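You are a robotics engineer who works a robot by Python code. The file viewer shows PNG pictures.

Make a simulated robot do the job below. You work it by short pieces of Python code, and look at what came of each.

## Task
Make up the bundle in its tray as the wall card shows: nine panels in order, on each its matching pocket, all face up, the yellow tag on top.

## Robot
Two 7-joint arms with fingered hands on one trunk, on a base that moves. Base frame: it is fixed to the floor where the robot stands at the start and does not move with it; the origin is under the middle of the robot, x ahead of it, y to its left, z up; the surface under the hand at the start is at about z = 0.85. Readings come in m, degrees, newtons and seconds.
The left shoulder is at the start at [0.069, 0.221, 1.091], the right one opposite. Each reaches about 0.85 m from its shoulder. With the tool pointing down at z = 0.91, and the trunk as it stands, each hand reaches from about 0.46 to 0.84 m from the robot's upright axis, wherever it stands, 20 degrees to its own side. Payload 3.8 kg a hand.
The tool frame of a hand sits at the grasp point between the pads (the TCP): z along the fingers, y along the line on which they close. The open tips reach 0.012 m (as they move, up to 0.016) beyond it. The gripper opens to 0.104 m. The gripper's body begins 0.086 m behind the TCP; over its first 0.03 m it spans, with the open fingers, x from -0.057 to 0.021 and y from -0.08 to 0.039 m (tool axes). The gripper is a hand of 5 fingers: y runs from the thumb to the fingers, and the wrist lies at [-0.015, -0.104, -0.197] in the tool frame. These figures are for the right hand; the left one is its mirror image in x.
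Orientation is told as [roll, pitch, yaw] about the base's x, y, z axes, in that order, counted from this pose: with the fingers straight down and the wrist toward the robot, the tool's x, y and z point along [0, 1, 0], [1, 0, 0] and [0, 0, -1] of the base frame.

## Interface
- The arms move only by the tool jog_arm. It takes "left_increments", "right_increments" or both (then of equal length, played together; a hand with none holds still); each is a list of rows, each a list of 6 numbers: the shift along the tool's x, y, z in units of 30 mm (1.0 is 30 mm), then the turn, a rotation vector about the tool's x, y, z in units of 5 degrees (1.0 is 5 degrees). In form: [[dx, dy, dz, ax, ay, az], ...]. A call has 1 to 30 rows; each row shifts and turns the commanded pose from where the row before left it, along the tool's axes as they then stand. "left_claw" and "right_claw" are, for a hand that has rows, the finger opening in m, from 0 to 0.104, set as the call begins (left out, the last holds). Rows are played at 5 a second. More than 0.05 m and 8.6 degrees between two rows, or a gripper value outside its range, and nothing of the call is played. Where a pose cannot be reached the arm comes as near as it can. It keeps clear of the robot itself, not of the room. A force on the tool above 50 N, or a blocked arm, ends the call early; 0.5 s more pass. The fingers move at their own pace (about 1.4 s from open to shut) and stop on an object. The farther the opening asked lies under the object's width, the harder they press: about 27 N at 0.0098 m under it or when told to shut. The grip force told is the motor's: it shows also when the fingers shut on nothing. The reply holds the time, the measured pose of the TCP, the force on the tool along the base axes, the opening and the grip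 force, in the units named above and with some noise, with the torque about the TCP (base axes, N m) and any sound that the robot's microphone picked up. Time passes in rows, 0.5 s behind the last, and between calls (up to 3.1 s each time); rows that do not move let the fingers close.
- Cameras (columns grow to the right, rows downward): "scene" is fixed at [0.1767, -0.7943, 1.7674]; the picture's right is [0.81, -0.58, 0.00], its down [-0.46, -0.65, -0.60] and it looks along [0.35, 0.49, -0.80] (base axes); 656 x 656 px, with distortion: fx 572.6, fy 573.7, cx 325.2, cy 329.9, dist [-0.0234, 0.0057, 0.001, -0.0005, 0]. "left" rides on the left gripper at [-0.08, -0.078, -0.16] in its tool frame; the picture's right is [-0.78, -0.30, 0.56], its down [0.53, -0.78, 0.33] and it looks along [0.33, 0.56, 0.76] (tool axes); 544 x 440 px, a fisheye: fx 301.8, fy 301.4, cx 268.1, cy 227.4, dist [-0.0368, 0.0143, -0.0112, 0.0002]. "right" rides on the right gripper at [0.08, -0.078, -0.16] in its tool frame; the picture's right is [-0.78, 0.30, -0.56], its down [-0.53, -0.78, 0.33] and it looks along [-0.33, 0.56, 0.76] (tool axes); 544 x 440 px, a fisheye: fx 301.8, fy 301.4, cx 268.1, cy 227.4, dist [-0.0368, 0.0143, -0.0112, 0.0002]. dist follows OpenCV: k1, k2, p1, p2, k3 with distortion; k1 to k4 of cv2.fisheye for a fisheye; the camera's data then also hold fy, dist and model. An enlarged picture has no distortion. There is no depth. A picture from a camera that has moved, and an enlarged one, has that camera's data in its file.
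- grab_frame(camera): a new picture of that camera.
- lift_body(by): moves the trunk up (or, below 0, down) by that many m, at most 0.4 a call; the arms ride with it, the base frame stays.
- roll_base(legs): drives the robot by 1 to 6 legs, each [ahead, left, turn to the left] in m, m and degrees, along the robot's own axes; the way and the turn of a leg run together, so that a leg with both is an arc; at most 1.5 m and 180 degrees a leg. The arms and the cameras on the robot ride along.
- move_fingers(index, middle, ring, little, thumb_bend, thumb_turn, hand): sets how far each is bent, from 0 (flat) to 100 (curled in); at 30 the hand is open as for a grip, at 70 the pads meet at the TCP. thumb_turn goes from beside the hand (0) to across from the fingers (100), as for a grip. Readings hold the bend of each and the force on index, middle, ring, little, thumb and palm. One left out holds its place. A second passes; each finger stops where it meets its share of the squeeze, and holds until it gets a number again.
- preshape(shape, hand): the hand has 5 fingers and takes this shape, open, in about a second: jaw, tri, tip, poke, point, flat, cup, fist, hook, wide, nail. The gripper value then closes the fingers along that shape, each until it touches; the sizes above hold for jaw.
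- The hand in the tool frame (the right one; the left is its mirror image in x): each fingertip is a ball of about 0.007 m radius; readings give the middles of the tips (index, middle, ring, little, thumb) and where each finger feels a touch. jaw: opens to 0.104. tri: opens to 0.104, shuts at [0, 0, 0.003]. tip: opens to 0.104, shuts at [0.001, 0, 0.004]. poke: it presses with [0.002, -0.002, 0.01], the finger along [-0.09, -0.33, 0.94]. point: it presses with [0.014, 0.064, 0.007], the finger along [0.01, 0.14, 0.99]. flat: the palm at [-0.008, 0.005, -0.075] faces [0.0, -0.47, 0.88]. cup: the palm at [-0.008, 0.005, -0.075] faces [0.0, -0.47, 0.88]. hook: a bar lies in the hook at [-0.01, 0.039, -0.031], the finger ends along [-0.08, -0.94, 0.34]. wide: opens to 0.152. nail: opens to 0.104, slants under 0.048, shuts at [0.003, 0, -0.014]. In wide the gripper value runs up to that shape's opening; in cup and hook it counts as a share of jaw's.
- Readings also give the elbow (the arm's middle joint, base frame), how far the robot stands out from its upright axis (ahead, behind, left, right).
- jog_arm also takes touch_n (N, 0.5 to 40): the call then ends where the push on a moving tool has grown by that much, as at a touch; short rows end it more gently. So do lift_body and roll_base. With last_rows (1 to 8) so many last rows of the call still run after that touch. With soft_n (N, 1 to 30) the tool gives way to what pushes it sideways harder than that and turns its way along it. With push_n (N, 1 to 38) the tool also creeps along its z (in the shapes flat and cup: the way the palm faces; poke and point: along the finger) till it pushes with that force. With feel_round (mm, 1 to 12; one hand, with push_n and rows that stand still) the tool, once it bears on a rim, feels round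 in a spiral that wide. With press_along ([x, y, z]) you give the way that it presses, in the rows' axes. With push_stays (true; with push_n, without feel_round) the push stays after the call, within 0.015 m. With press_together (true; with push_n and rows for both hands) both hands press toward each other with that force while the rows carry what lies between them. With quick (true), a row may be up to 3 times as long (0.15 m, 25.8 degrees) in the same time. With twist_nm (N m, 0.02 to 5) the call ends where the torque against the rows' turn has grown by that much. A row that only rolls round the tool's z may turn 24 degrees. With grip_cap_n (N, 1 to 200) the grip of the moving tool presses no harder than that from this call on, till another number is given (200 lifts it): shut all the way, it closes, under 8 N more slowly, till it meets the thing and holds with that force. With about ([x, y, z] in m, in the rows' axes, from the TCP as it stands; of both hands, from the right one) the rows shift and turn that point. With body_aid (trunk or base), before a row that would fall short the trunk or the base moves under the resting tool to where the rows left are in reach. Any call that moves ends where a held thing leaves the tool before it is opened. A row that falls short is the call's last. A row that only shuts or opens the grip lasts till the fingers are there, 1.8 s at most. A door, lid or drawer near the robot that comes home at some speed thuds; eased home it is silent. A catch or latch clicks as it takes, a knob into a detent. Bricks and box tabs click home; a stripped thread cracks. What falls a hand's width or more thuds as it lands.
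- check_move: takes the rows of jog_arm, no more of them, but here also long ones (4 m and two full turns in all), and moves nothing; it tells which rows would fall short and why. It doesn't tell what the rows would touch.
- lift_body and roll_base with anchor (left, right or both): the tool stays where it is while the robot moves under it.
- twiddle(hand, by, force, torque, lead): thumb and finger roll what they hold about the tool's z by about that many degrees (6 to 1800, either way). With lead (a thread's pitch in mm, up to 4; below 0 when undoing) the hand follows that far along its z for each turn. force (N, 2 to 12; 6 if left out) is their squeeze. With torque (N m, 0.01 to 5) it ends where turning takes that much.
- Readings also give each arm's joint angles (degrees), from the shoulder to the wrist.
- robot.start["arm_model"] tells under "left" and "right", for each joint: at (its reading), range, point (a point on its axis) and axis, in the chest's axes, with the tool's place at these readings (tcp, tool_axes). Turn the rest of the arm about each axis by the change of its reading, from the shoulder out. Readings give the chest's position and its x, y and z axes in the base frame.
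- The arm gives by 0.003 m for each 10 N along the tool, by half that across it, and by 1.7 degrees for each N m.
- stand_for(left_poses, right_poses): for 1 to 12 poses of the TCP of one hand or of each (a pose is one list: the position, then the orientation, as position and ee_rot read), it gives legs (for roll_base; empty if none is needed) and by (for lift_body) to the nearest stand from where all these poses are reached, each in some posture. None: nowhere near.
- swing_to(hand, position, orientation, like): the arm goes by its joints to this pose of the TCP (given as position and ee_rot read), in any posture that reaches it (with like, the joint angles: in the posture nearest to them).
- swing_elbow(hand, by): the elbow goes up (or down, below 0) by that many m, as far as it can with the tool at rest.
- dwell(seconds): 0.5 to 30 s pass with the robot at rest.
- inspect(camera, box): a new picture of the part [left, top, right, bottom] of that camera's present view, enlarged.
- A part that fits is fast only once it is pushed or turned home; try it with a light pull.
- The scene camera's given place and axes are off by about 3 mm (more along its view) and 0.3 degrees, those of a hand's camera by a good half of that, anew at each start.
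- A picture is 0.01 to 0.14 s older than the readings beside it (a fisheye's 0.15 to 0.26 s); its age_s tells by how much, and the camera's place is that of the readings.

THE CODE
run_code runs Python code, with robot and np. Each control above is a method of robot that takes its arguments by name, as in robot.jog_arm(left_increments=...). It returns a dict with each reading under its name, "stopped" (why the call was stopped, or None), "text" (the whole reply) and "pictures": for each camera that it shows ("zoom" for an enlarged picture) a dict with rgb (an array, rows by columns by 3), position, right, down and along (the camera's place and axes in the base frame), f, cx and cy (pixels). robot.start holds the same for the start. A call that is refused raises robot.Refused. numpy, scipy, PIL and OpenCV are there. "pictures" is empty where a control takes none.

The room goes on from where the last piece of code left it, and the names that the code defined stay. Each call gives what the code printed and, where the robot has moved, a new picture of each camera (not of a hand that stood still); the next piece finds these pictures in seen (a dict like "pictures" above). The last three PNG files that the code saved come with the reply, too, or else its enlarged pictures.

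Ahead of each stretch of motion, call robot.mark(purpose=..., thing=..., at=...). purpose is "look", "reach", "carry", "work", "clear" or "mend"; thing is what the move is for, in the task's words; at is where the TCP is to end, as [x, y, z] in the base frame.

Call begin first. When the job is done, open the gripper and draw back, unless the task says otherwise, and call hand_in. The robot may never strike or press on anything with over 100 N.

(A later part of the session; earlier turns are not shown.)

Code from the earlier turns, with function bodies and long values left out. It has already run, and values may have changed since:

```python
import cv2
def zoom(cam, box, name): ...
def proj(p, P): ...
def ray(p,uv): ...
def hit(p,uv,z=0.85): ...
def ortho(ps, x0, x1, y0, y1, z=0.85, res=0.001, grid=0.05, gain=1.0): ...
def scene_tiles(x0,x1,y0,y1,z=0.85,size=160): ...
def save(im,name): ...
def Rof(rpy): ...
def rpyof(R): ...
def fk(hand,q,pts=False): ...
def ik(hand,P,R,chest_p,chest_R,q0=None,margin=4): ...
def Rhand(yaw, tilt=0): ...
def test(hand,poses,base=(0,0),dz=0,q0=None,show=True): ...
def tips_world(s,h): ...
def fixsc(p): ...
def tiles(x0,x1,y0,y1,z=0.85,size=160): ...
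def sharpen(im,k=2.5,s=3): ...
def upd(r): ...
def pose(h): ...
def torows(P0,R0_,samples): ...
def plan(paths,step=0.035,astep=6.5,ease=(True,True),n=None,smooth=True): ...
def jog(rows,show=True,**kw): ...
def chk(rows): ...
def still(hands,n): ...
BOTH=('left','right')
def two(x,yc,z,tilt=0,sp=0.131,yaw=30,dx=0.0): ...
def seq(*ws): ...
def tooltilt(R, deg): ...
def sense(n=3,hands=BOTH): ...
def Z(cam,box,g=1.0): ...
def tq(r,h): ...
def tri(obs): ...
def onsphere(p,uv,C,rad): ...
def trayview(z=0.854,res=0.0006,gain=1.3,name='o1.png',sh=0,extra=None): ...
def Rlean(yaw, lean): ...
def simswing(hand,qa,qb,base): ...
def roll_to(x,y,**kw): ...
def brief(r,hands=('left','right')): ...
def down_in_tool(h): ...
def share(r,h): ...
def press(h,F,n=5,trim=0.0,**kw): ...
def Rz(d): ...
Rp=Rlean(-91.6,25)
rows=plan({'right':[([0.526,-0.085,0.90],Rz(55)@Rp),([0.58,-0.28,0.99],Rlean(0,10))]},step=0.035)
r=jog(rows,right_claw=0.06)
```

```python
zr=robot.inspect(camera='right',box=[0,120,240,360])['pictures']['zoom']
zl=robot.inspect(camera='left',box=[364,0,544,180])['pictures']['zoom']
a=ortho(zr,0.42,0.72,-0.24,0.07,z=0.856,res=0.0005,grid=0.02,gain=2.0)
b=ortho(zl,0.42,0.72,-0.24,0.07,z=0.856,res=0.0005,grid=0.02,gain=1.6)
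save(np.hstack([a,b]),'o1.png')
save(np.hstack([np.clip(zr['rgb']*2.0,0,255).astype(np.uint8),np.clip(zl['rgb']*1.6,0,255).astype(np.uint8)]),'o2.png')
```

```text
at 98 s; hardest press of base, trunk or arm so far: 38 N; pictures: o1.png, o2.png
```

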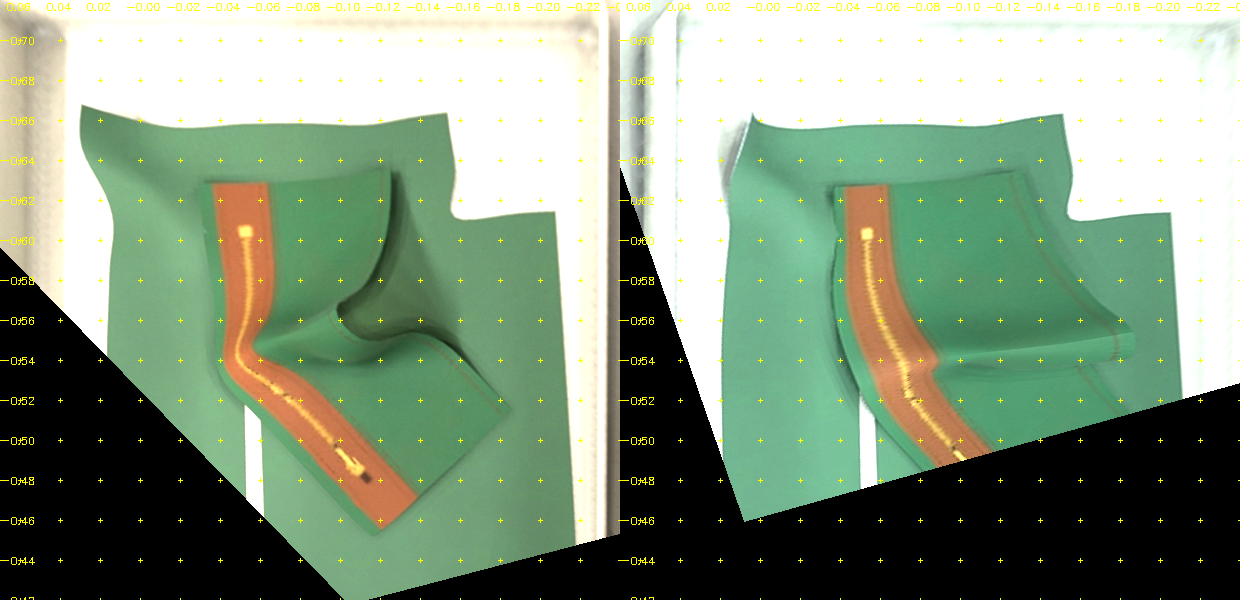

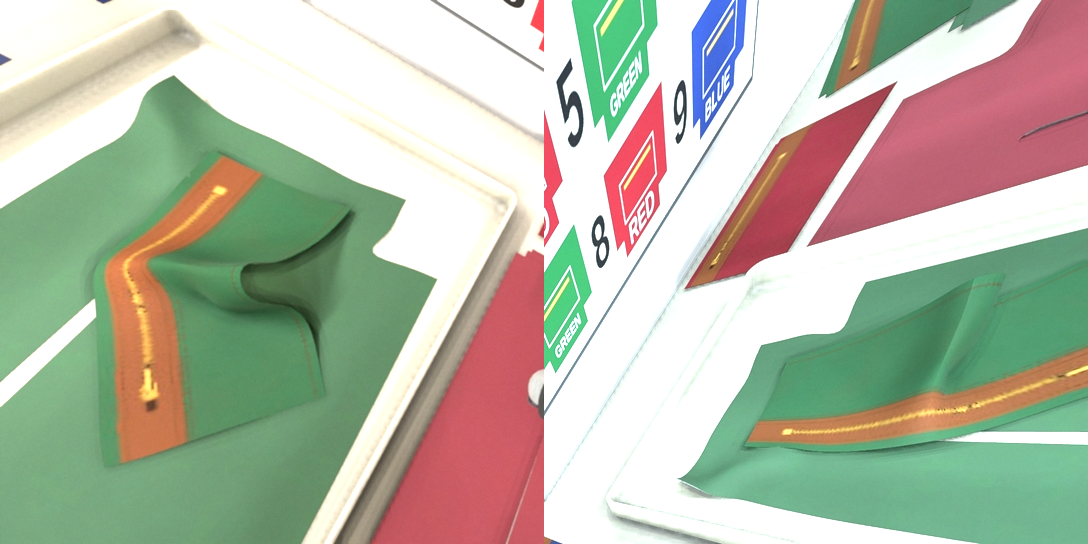

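```python
robot.mark(purpose='mend',thing='green pocket 1',at=[0.511,-0.169,0.866])
rows=plan({'left':[([0.62,-0.03,0.95],Rhand(-65)),([0.613,-0.100,0.90],Rhand(-75)),([0.613,-0.100,0.870],Rhand(-75))],
           'right':[([0.53,-0.22,0.97],Rhand(65)),([0.512,-0.169,0.90],Rhand(80)),([0.512,-0.169,0.870],Rhand(80))]},step=0.035,astep=7.5)
print(len(rows['left']),chk(rows))
rows2=plan({'left':[([0.62,-0.03,0.95],Rhand(-65)),([0.613,-0.100,0.90],Rhand(-75)),([0.613,-0.100,0.870],Rhand(-75)),([0.613,-0.100,0.870],Rhand(-75))],
           'right':[([0.53,-0.22,0.97],Rhand(65)),([0.512,-0.169,0.90],Rhand(80)),([0.512,-0.169,0.870],Rhand(80)),([0.436,-0.122,0.870],Rhand(70))]},step=0.035,astep=7.5)
print(chk(rows2))
```

```text
15 every row is in reach
left fingertips at the last pose, as now bent (base frame): [[0.624, -0.14, 0.867], [0.621, -0.095, 0.918], [0.636, -0.088, 0.926], [0.646, -0.084, 0.933], [0.603, -0.061, 0.868]]
right fingertips at the last pose, as now bent (base frame): [[0.517, -0.133, 0.864], [0.519, -0.175, 0.915], [0.534, -0.181, 0.923], [0.546, -0.184, 0.93], [0.504, -0.208, 0.866]]
every row is in reach
left fingertips at the last pose, as now bent (base frame): [[0.624, -0.14, 0.867], [0.621, -0.095, 0.917], [0.636, -0.088, 0.925], [0.646, -0.084, 0.932], [0.603, -0.062, 0.867]]
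right fingertips at the last pose, as now bent (base frame): [[0.448, -0.087, 0.864], [0.442, -0.129, 0.915], [0.456, -0.138, 0.923], [0.467, -0.143, 0.93], [0.422, -0.159, 0.866]]
at 98 s; hardest press of base, trunk or arm so far: 38 N; pictures: scene
```

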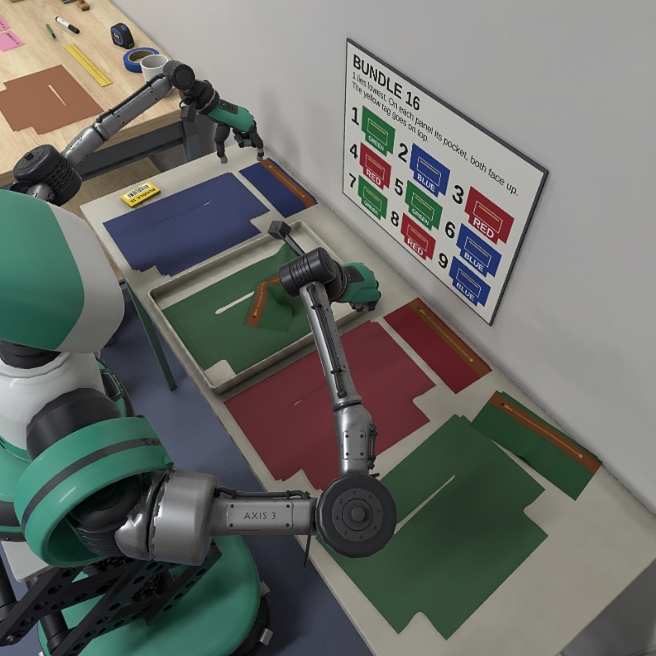

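```python
RL=tooltilt(Rhand(-75),3); RR=tooltilt(Rhand(80),3)
rows=plan({'left':[([0.62,-0.03,0.95],Rhand(-65)),([0.612,-0.095,0.90],RL),([0.612,-0.095,0.869],RL)],
           'right':[([0.53,-0.22,0.97],Rhand(65)),([0.512,-0.160,0.90],RR),([0.512,-0.160,0.869],RR)]},step=0.035,astep=7.5)
r=jog(rows,left_claw=0.004,right_claw=0.004)
r=jog(still(BOTH,6),push_n=3)
save(np.hstack([Z('right',[100,120,420,440],1.8),Z('left',[140,120,460,440],1.5)]),'o1.png')
```

```text
t 101.4 stopped: None base [0.0381, -0.2178, 0.0]
  left [0.6134, -0.0967, 0.87] [0.1, 2.7, -74.8] F [-0.1, 0.2, -0.7] mF None w 0.0041 g 0.0
  right [0.5094, -0.1602, 0.8668] [-0.2, 3.5, 80.0] F [0.7, 1.5, 2.6] mF None w 0.0049 g 0.1
t 102.9 stopped: None base [0.0381, -0.2178, 0.0]
  left [0.6129, -0.0959, 0.8674] [0.1, 2.5, -74.8] F [-1.8, -0.1, 5.2] mF [-0.04, -0.04, 1.42] w 0.0018 g 0.1
  right [0.5091, -0.16, 0.8668] [-0.2, 3.5, 79.7] F [0.0, 0.1, 2.3] mF [0.32, 0.45, 2.78] w 0.0044 g 0.0
at 103 s; hardest press of base, trunk or arm so far: 38 N; pictures: scene, right, left, o1.png
```

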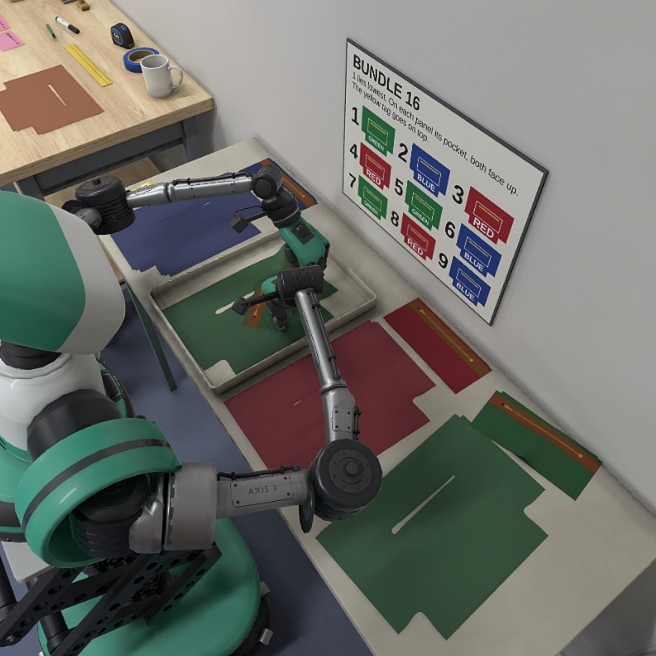

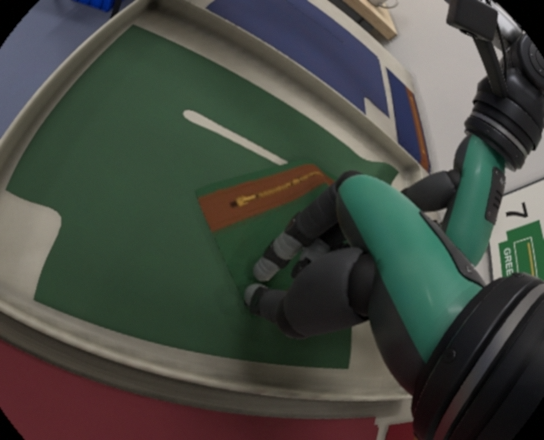

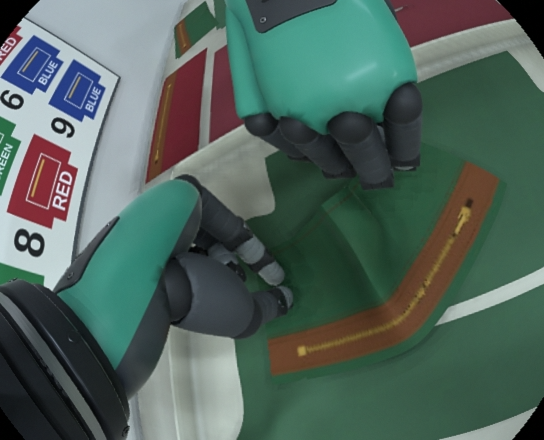

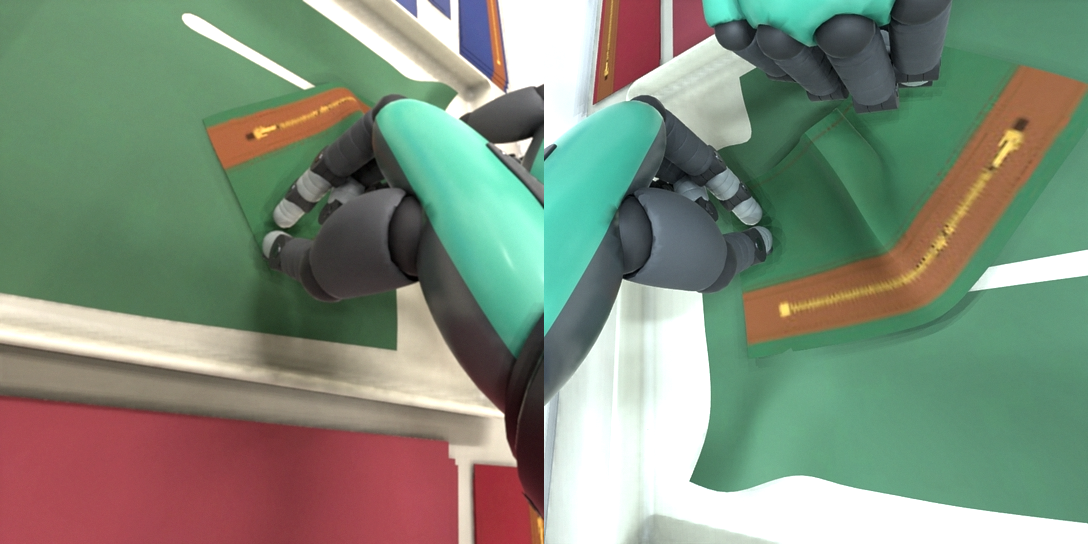

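```python
z0=pose('right')[0][2]
robot.mark(purpose='mend',thing='green pocket 1',at=[0.441,-0.110,0.867])
rows=plan({'right':[([0.472,-0.140,z0],RR),([0.441,-0.110,z0],RR)]},n=9)
r=jog(rows,push_n=2,press_along=down_in_tool('right')); brief(r,['left'])
save(np.hstack([Z('right',[100,120,420,440],1.8),Z('left',[200,100,540,440],1.5)]),'o1.png')
```

```text
t 105.3 stopped: None base [0.0382, -0.2178, 0.0]
  right [0.4419, -0.1118, 0.8681] [-0.1, 2.8, 80.2] F [1.9, -0.7, 1.3] mF None w 0.0039 g 0.0
t 105.3 stopped: None base [0.0382, -0.2178, 0.0]
  left [0.6127, -0.0956, 0.8675] [0.1, 2.5, -74.8] F [-1.6, 0.2, 3.6] mF None w 0.0025 g 0.1
at 105 s; hardest press of base, trunk or arm so far: 38 N; pictures: scene, right, o1.png
```

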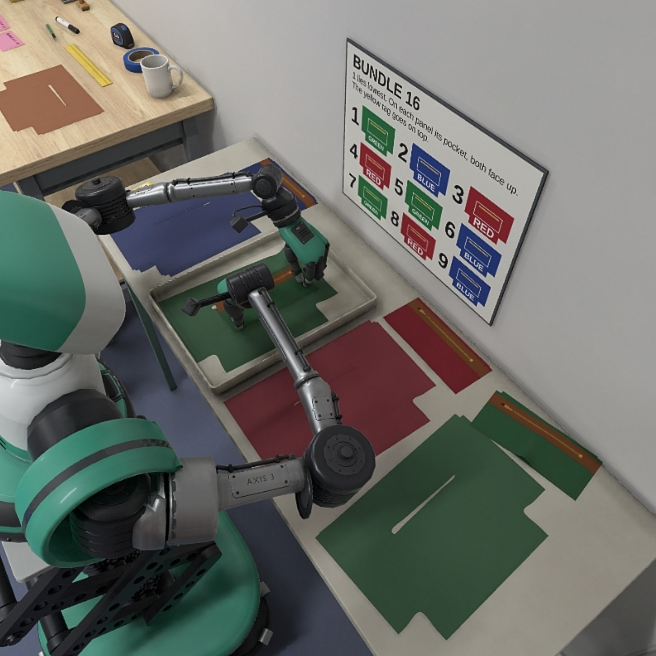

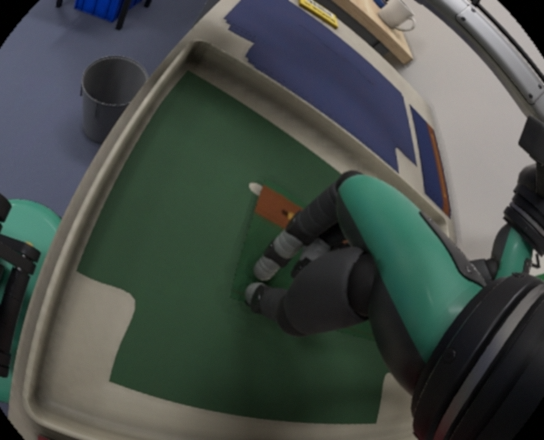

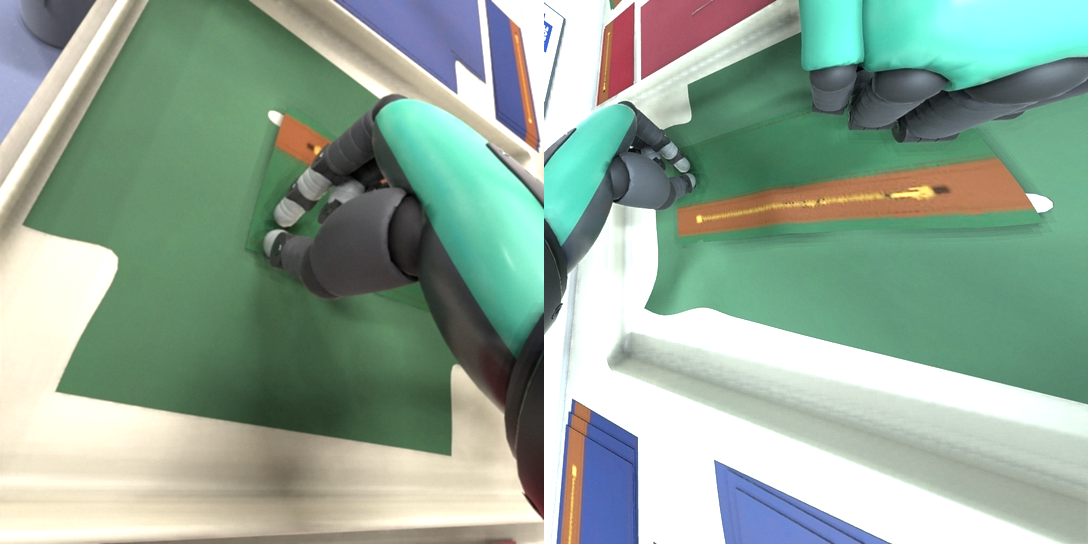

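```python
gl=robot.grab_frame(camera='left')['pictures']['left']
T=tiles(0.30,0.74,-0.26,0.10,size=130)
save(np.hstack([ortho(p,0.30,0.74,-0.26,0.10,z=0.856,res=0.0008,grid=0.05,gain=g) for p,g in ((T,1.4),(seen['right'],1.7),(gl,1.4))]),'o1.png')
```

```text
at 105 s; hardest press of base, trunk or arm so far: 38 N; pictures: o1.png
```

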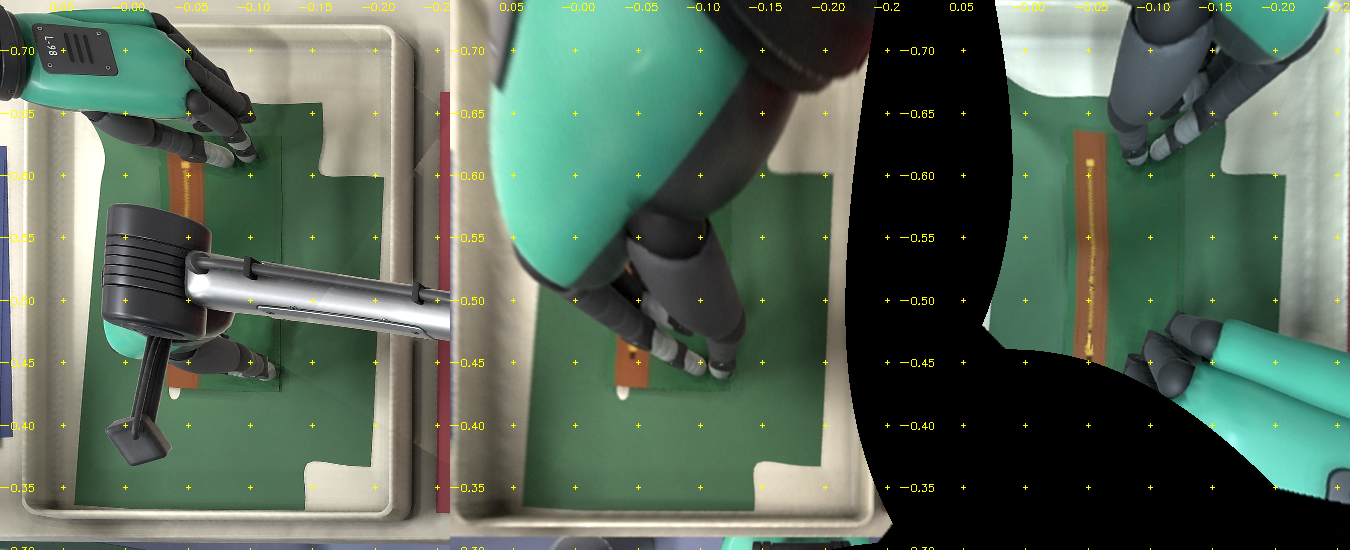

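```python
pl_,Rl_=pose('left'); pr_,Rr_=pose('right')
robot.mark(purpose='mend',thing='green panel 1',at=[float(v) for v in pr_+[0.018,-0.003,0]])
rows=plan({'left':[(pl_+[0.018,0.007,0],Rl_)],'right':[(pr_+[0.018,-0.003,0],Rr_)]},n=4)
r=jog(rows,push_n=2.5)
robot.mark(purpose='clear',thing='green pocket 1',at=[0.55,-0.35,1.0])
pl_,Rl_=pose('left'); pr_,Rr_=pose('right')
rows=plan({'left':[(pl_+[0,0.005,0.04],Rl_),([0.635,0.10,0.97],Rhand(-35))],'right':[(pr_+[0,-0.005,0.04],Rr_),([0.56,-0.42,0.98],Rhand(35))]},step=0.04,astep=7.5)
r=jog(rows)
T=trayview(z=0.856,gain=1.5)
Tb=tiles(0.55,0.81,0.07,0.37,size=110)
save(sharpen(ortho(Tb,0.55,0.81,0.07,0.37,z=0.853,res=0.0004,grid=0.02,gain=1.8),1.5),'o2.png')
```

```text
t 106.6 stopped: None base [0.0382, -0.2178, 0.0]
  left [0.629, -0.0901, 0.8669] [0.0, 2.5, -74.8] F [-2.8, -1.2, 3.2] mF None w 0.0021 g 0.1
  right [0.4589, -0.1153, 0.8674] [0.0, 2.7, 80.2] F [0.6, -0.6, 2.2] mF None w 0.0044 g 0.0
t 109.9 stopped: None base [0.0382, -0.2178, 0.0]
  left [0.6359, 0.0997, 0.9707] [0.2, 0.3, -35.2] F [0.5, 0.1, -0.5] mF None w 0.0009 g 0.0
  right [0.5615, -0.4195, 0.9774] [0.3, 0.2, 35.2] F [0.2, 0.1, -0.1] mF None w 0.0044 g 0.0
at 110 s; hardest press of base, trunk or arm so far: 38 N; pictures: scene, right, left, o1.png, o2.png
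```

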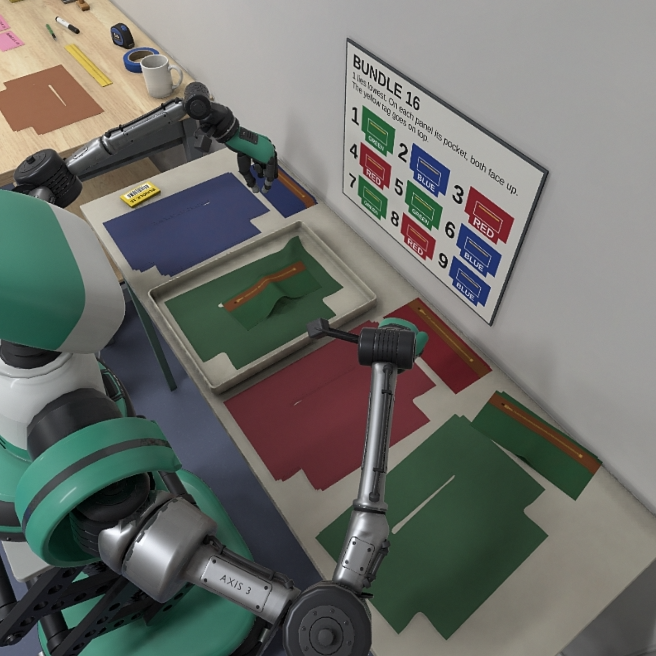

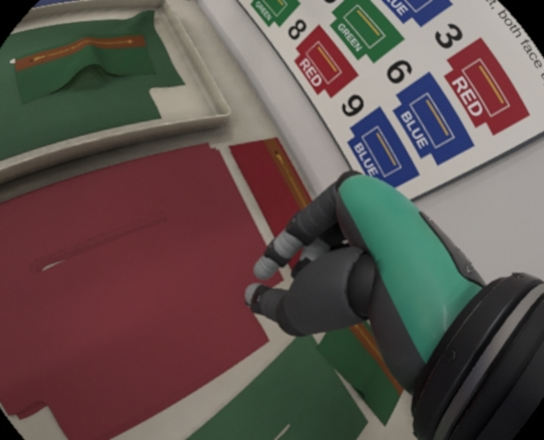

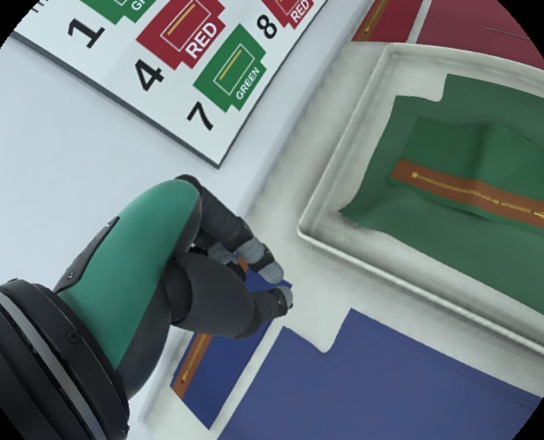

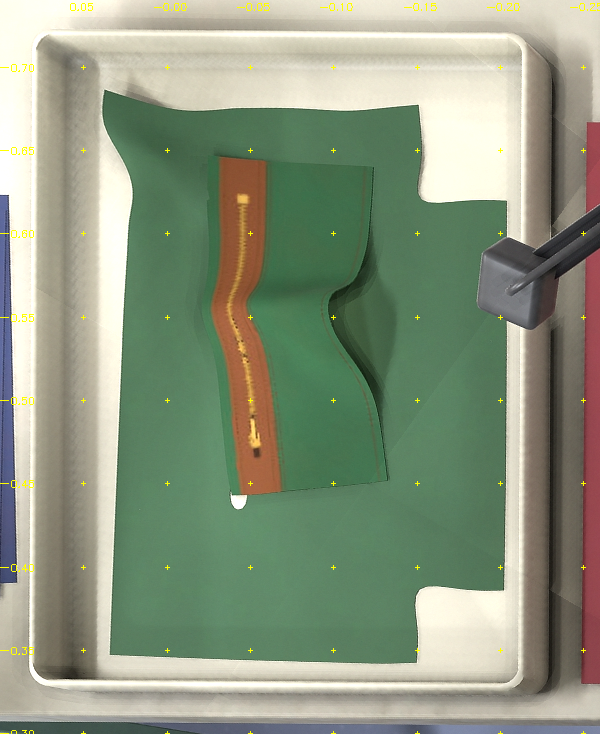

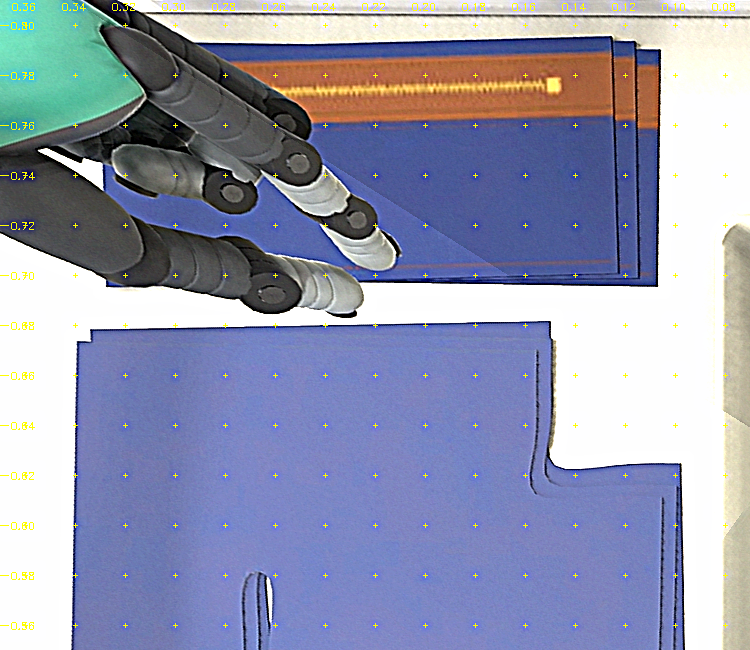

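```python
def balance(h,F,want=0.0,tol=0.45,maxit=4):
    Fz,d,a=press(h,F,n=6)
    if Fz<0.6*F: Fz,d,a=press(h,F,n=4)
    for i in range(maxit):
        q=d/max(Fz,0.8*F)-want
        if abs(q)<tol: break
        tr=np.clip(q,-1,1)*(0.07*F+0.05)
        if abs(q+want)>0.85: tr*=1.3
        Fz,d,a=press(h,F,n=4,trim=float(tr))
    return Fz,d
robot.mark(purpose='reach',thing='blue panel 2',at=[0.639,0.312,0.863])
Rb=tooltilt(Rhand(-32),-0.7)
rows=plan({'left':[([0.639,0.29,0.915],Rb),([0.639,0.312,0.8675],Rb)]},step=0.035)
print(chk(rows)[:200])
r=jog(rows,left_claw=0.042,grip_cap_n=10)
balance('left',3,want=0.15)
save(Z('left',[180,180,380,380],1.4),'o1.png')
```

```text
every row is in reach
left fingertips at the last pose, as now bent (base frame): [[0.648, 0.307, 0.862], [0.641, 0.323, 0.914], [0.647, 0.338, 0.922], [0.652, 0.348, 0.929], [0.632, 0.318, 0.864]]
t 112.4 stopped: None base [0.0382, -0.2178, 0.0]
  left [0.6389, 0.3127, 0.8687] [0.1, -0.6, -32.0] F [-0.5, 0.1, 0.6] mF None w 0.0392 g 0.1
t 113.7 stopped: None base [0.0382, -0.2178, 0.0]
  left [0.6392, 0.3136, 0.8642] [0.2, -0.6, -32.0] F [-1.6, -0.2, 3.8] mF [0.03, 0.02, 0.96] w 0.0404 g 0.0
     left Fz 3.8 tau -0.058 index-thumb -1.9 N  tilt -0.60  tips [0.0003, 0.0274, 0.0038] [0.0, -0.0292, 0.0031]
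t 114.7 stopped: None base [0.0381, -0.2178, 0.0]
  left [0.6391, 0.3135, 0.8643] [0.2, -0.5, -32.0] F [0.0, -0.3, 1.7] mF [0.08, -0.01, 2.97] w 0.0408 g 0.1
     left Fz 1.7 tau 0.008 index-thumb 0.4 N  tilt -0.50  tips [0.0003, 0.0274, 0.0038] [0.0, -0.0292, 0.0031]
at 115 s; hardest press of base, trunk or arm so far: 38 N; pictures: scene, left, o1.png
```

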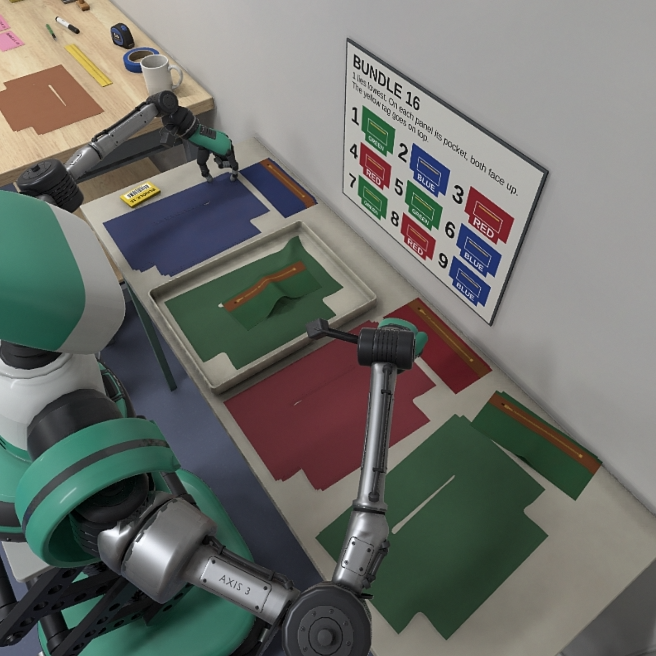

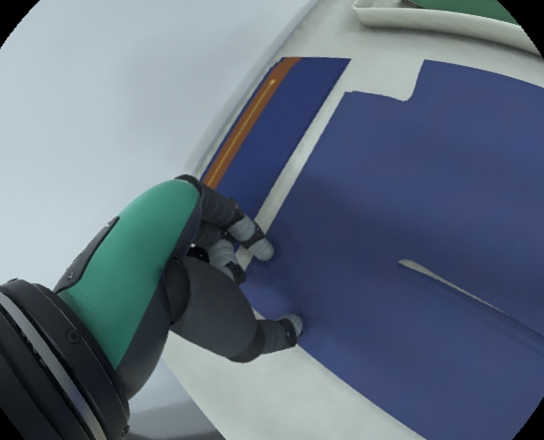

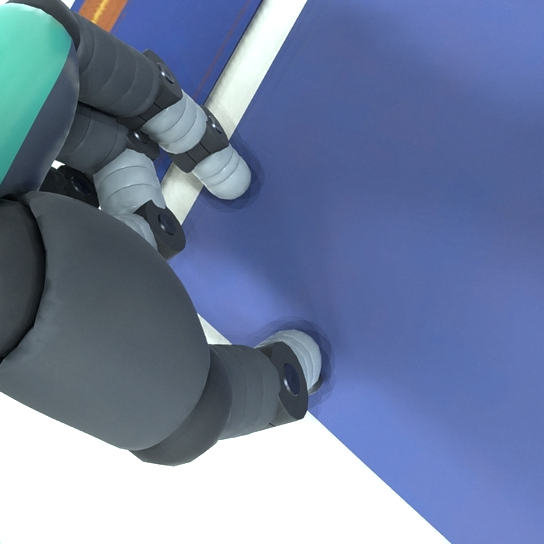

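```python
robot.mark(purpose='work',thing='blue panel 2',at=[0.639,0.313,0.864])
press('left',3,n=6,left_claw=0.0,grip_cap_n=10)
save(np.hstack([Z('left',[180,180,380,380],1.4),cv2.resize(Z('scene',[170,130,280,240],1.6),(544,544))]),'o1.png')
```

```text
t 116.5 stopped: None base [0.0381, -0.2178, 0.0]
  left [0.6383, 0.3121, 0.8645] [0.2, -0.5, -32.0] F [-0.8, 0.8, 3.9] mF [0.05, -0.06, 3.72] w 0.0 g 3.4
     left Fz 3.9 tau -0.047 index-thumb -4.0 N  tilt -0.50  tips [-0.0033, 0.0037, 0.004] [0.0, -0.0118, 0.0033]
at 116 s; hardest press of base, trunk or arm so far: 38 N; pictures: scene, left, o1.png
```

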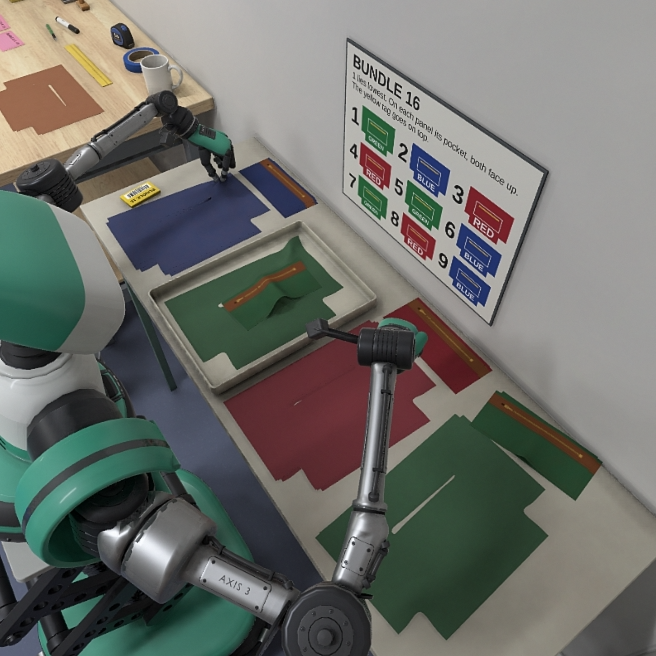

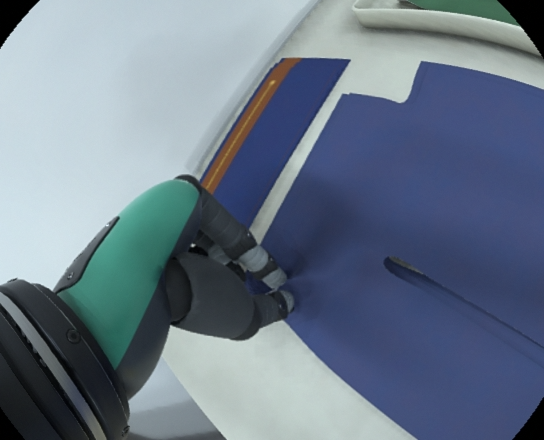

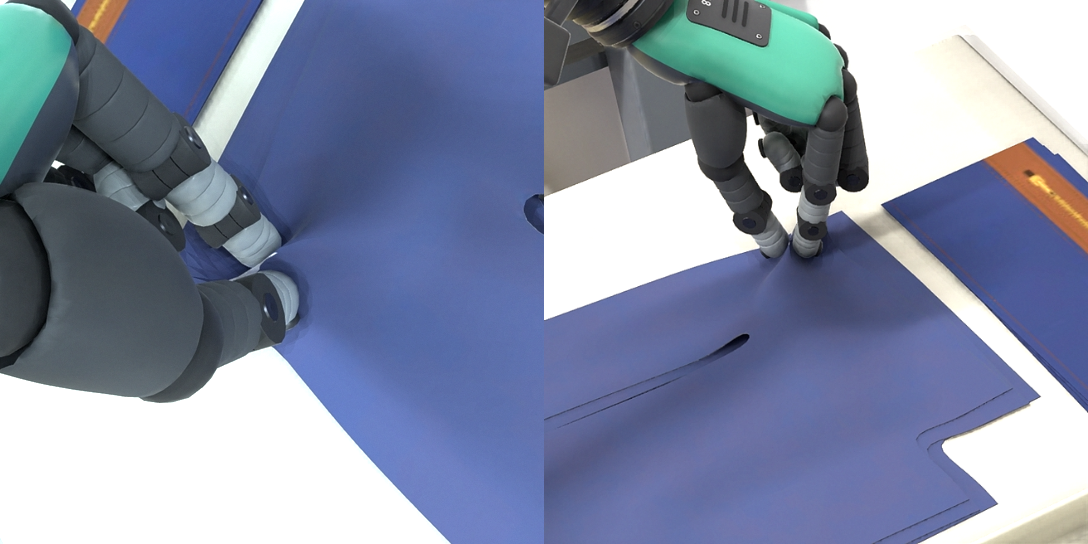

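```python
robot.mark(purpose='carry',thing='blue panel 2',at=[0.634,0.003,0.878])
P0=pose('left')[0]
rows=plan({'left':[(P0+[-0.008,-0.004,0.04],Rhand(-31)),(P0+[-0.045,-0.026,0.135],Rhand(-26,5))]},step=0.028)
r=jog(rows); share(r,'left')
save(Z('scene',[90,100,330,340],1.6),'o1.png')
```

```text
t 118.5 stopped: None base [0.0382, -0.2178, 0.0]
  left [0.5952, 0.2875, 0.9971] [1.9, -4.6, -26.2] F [-0.1, -0.8, -0.2] mF None w 0.0 g 9.6
     left Fz -0.2 tau -0.018 index-thumb -3.3 N  tilt -4.60  tips [-0.0037, 0.0028, 0.0041] [0.0002, -0.0085, 0.0019]
at 119 s; hardest press of base, trunk or arm so far: 38 N; pictures: scene, left, o1.png
```

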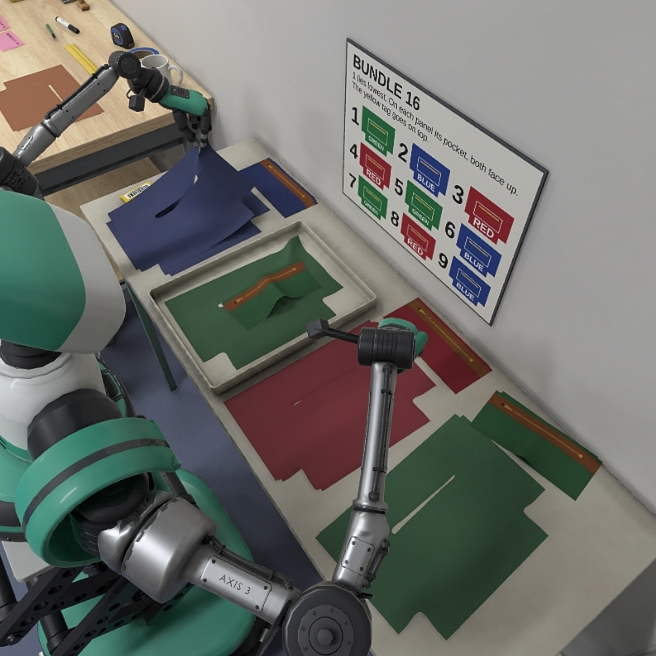

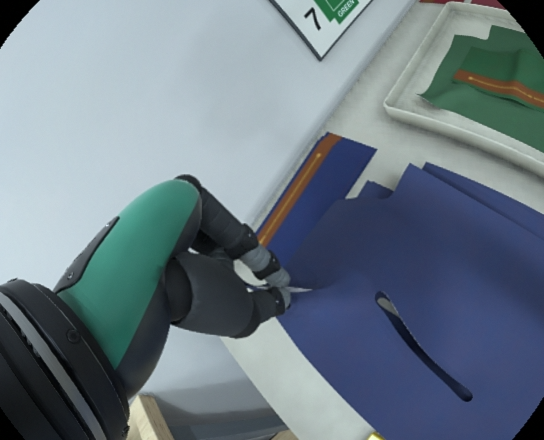

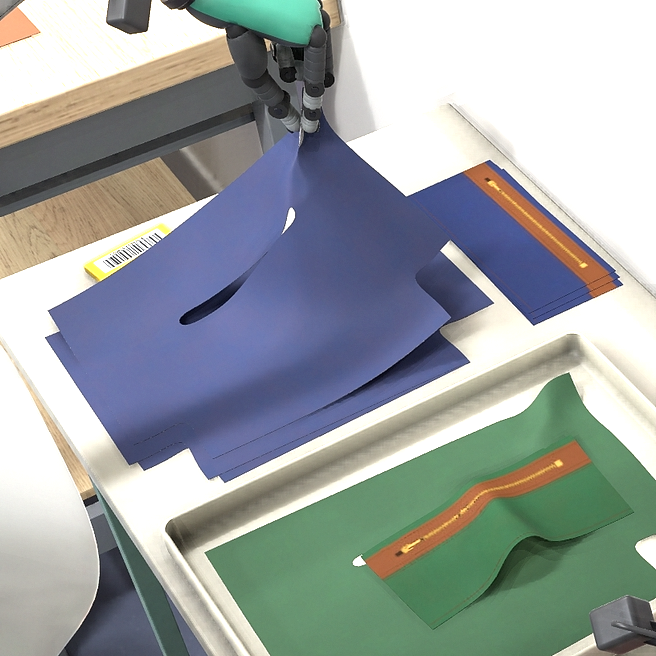

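```python
rows=plan({'left':[(P0+[-0.115,-0.066,0.25],Rhand(-21,10)),(P0+[-0.165,-0.125,0.35],Rhand(-19,12)),([0.45,0.03,1.235],Rhand(-19,12)),([0.44,-0.115,1.215],Rhand(-19,12))]},step=0.032)
print(len(rows['left']),chk(rows)[:200])
r=jog(rows); share(r,'left')
save(Z('scene',[100,120,400,420],1.6),'o1.png')
```

```text
21 every row is in reach
left fingertips at the last pose, as now bent (base frame): [[0.443, -0.12, 1.211], [0.428, -0.106, 1.271], [0.431, -0.09, 1.28], [0.432, -0.078, 1.284], [0.433, -0.11, 1.21]]
t 124.2 stopped: None base [0.0381, -0.2178, 0.0]
  left [0.4409, -0.1146, 1.215] [4.1, -11.1, -19.1] F [0.5, -0.2, 0.3] mF None w 0.0 g 10.0
     left Fz 0.3 tau -0.009 index-thumb -1.5 N  tilt -11.10  tips [-0.0037, 0.0028, 0.0041] [0.0023, -0.0089, 0.0031]
at 124 s; hardest press of base, trunk or arm so far: 38 N; pictures: scene, left, o1.png
```

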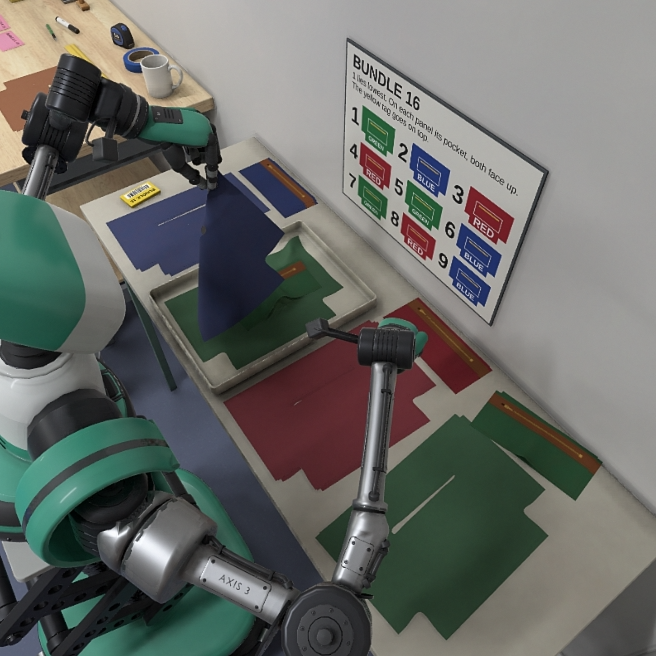

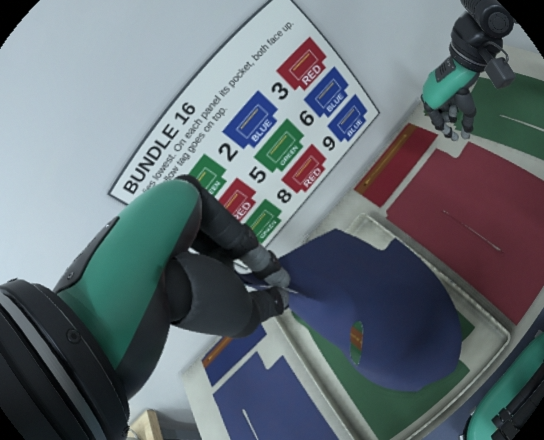

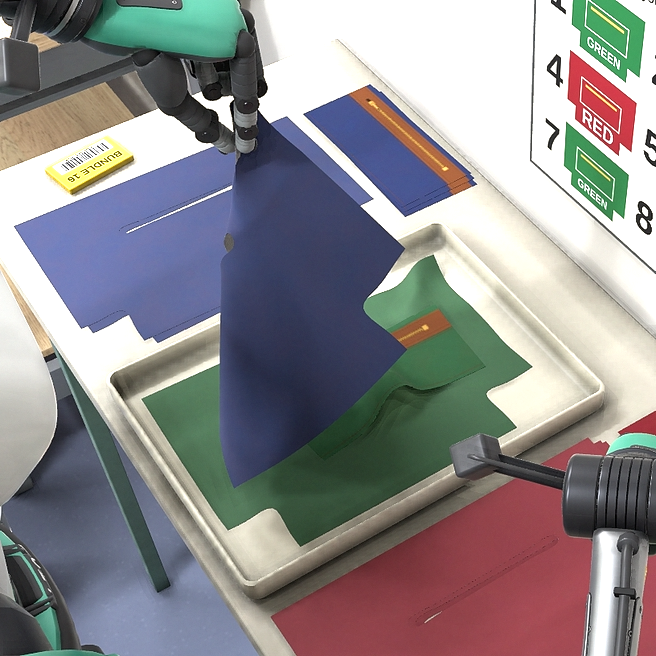

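```python
gr=robot.grab_frame(camera='right')['pictures']['right']
zl=robot.inspect(camera='left',box=[260,200,480,420])['pictures']['zoom']
zs=fixsc(robot.inspect(camera='scene',box=[100,120,400,420])['pictures']['zoom'])
save(np.hstack([sharpen(np.clip(zl['rgb']*1.8,0,255).astype(np.uint8),1.0),cv2.resize(np.clip(gr['rgb']*1.8,0,255).astype(np.uint8),(673,544))]),'o1.png')
C=pose('left')[0]
for n,a,rad in (('B',(235,487),0.30),('C',(406,349),0.195),('D',(405,246),0.15)):
    print(n,np.round(onsphere(zs,a,C,rad)-C,3))
```

```text
B [-0.087 -0.054 -0.282]
C [ 0.053 -0.114 -0.149]
D [ 0.09  -0.061 -0.103]
at 128 s; hardest press of base, trunk or arm so far: 38 N; pictures: o1.png
```

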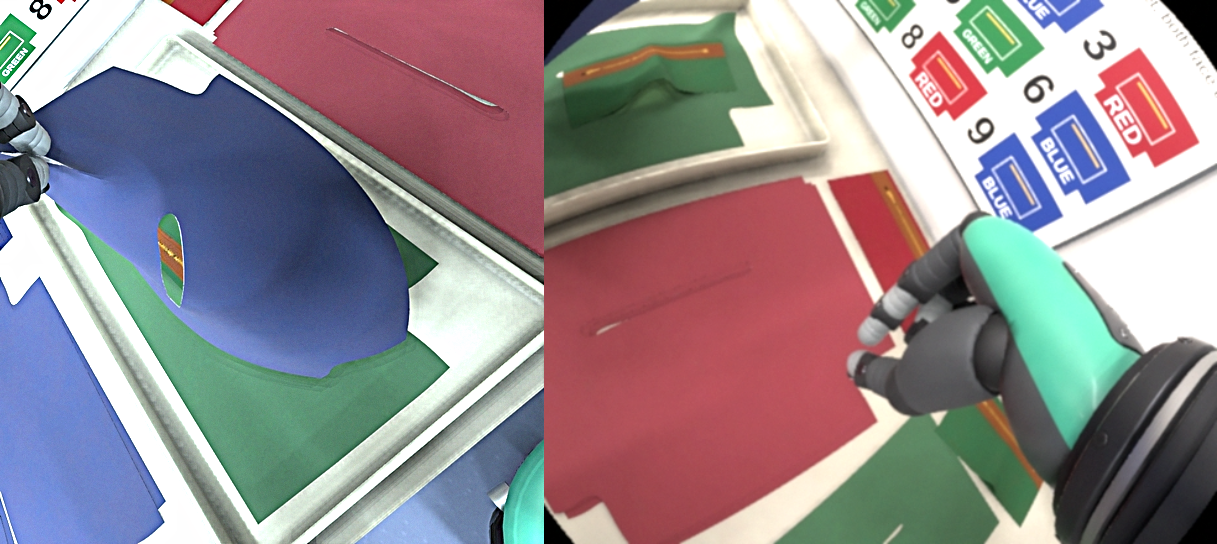

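```python
for n,a,rad in (('A',(328,378),0.32),('B',(407,338),0.30),('C',(220,75),0.195),('D',(115,68),0.15)):
    print(n,np.round(onsphere(zl,a,C,rad)-C,3))
im=sharpen(np.clip(zl['rgb']*1.8,0,255).astype(np.uint8),1.0); im2=np.clip(zs['rgb']*1.6,0,255).astype(np.uint8)
for az in (0,30,60,90,120):
    for rr in (0.05,0.09):
        X=C+np.array([rr*np.cos(np.radians(az)),rr*np.sin(np.radians(az)),-np.sqrt(0.285**2-rr**2)])
        for I,p in ((im,zl),(im2,zs)):
            q=proj(p,X); cv2.circle(I,(int(q[0]),int(q[1])),3,(255,255,0),-1); cv2.putText(I,str(az),(int(q[0])+3,int(q[1])),cv2.FONT_HERSHEY_SIMPLEX,0.35,(255,255,0),1)
save(np.hstack([cv2.resize(im,(656,656)),im2]),'o1.png')
```

```text
A [-0.068  0.025 -0.312]
B [-0.082 -0.034 -0.287]
C [ 0.062 -0.087 -0.163]
D [ 0.091 -0.045 -0.11 ]
at 128 s; hardest press of base, trunk or arm so far: 38 N; pictures: o1.png
```

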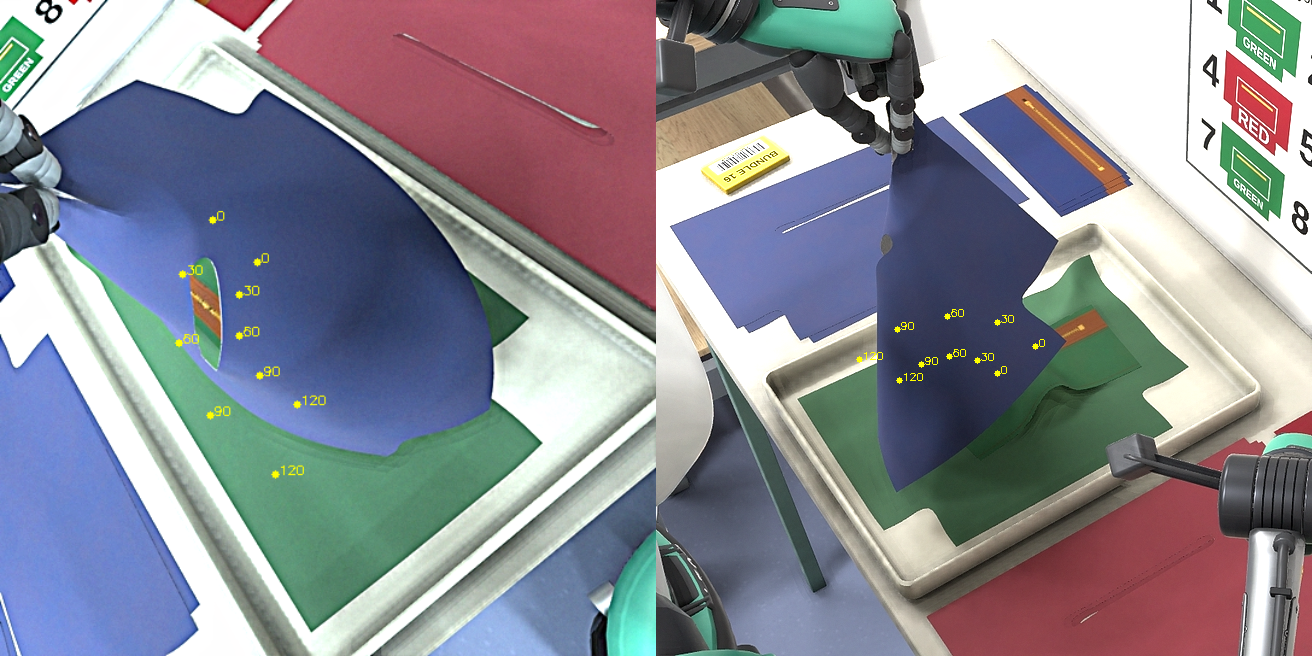

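```python
rows=plan({'left':[([0.452,-0.113,1.175],Rhand(5,12)),([0.497,-0.108,1.115],Rhand(3,12))]},step=0.025)
print(len(rows['left']),chk(rows)[:200])
r=jog(rows)
save(np.hstack([Z('scene',[120,140,400,420],1.6),cv2.resize(Z('left',[244,140,544,440],1.6),(656,656))]),'o1.png')
```

```text
9 every row is in reach
left fingertips at the last pose, as now bent (base frame): [[0.501, -0.113, 1.111], [0.481, -0.1, 1.171], [0.478, -0.084, 1.178], [0.474, -0.072, 1.181], [0.488, -0.108, 1.11]]
t 131.3 stopped: None base [0.0381, -0.2178, 0.0]
  left [0.4964, -0.1086, 1.1142] [-0.7, -11.9, 2.8] F [-0.4, -0.1, 0.2] mF None w 0.0 g 9.7
at 132 s; hardest press of base, trunk or arm so far: 38 N; pictures: scene, left, o1.png
```

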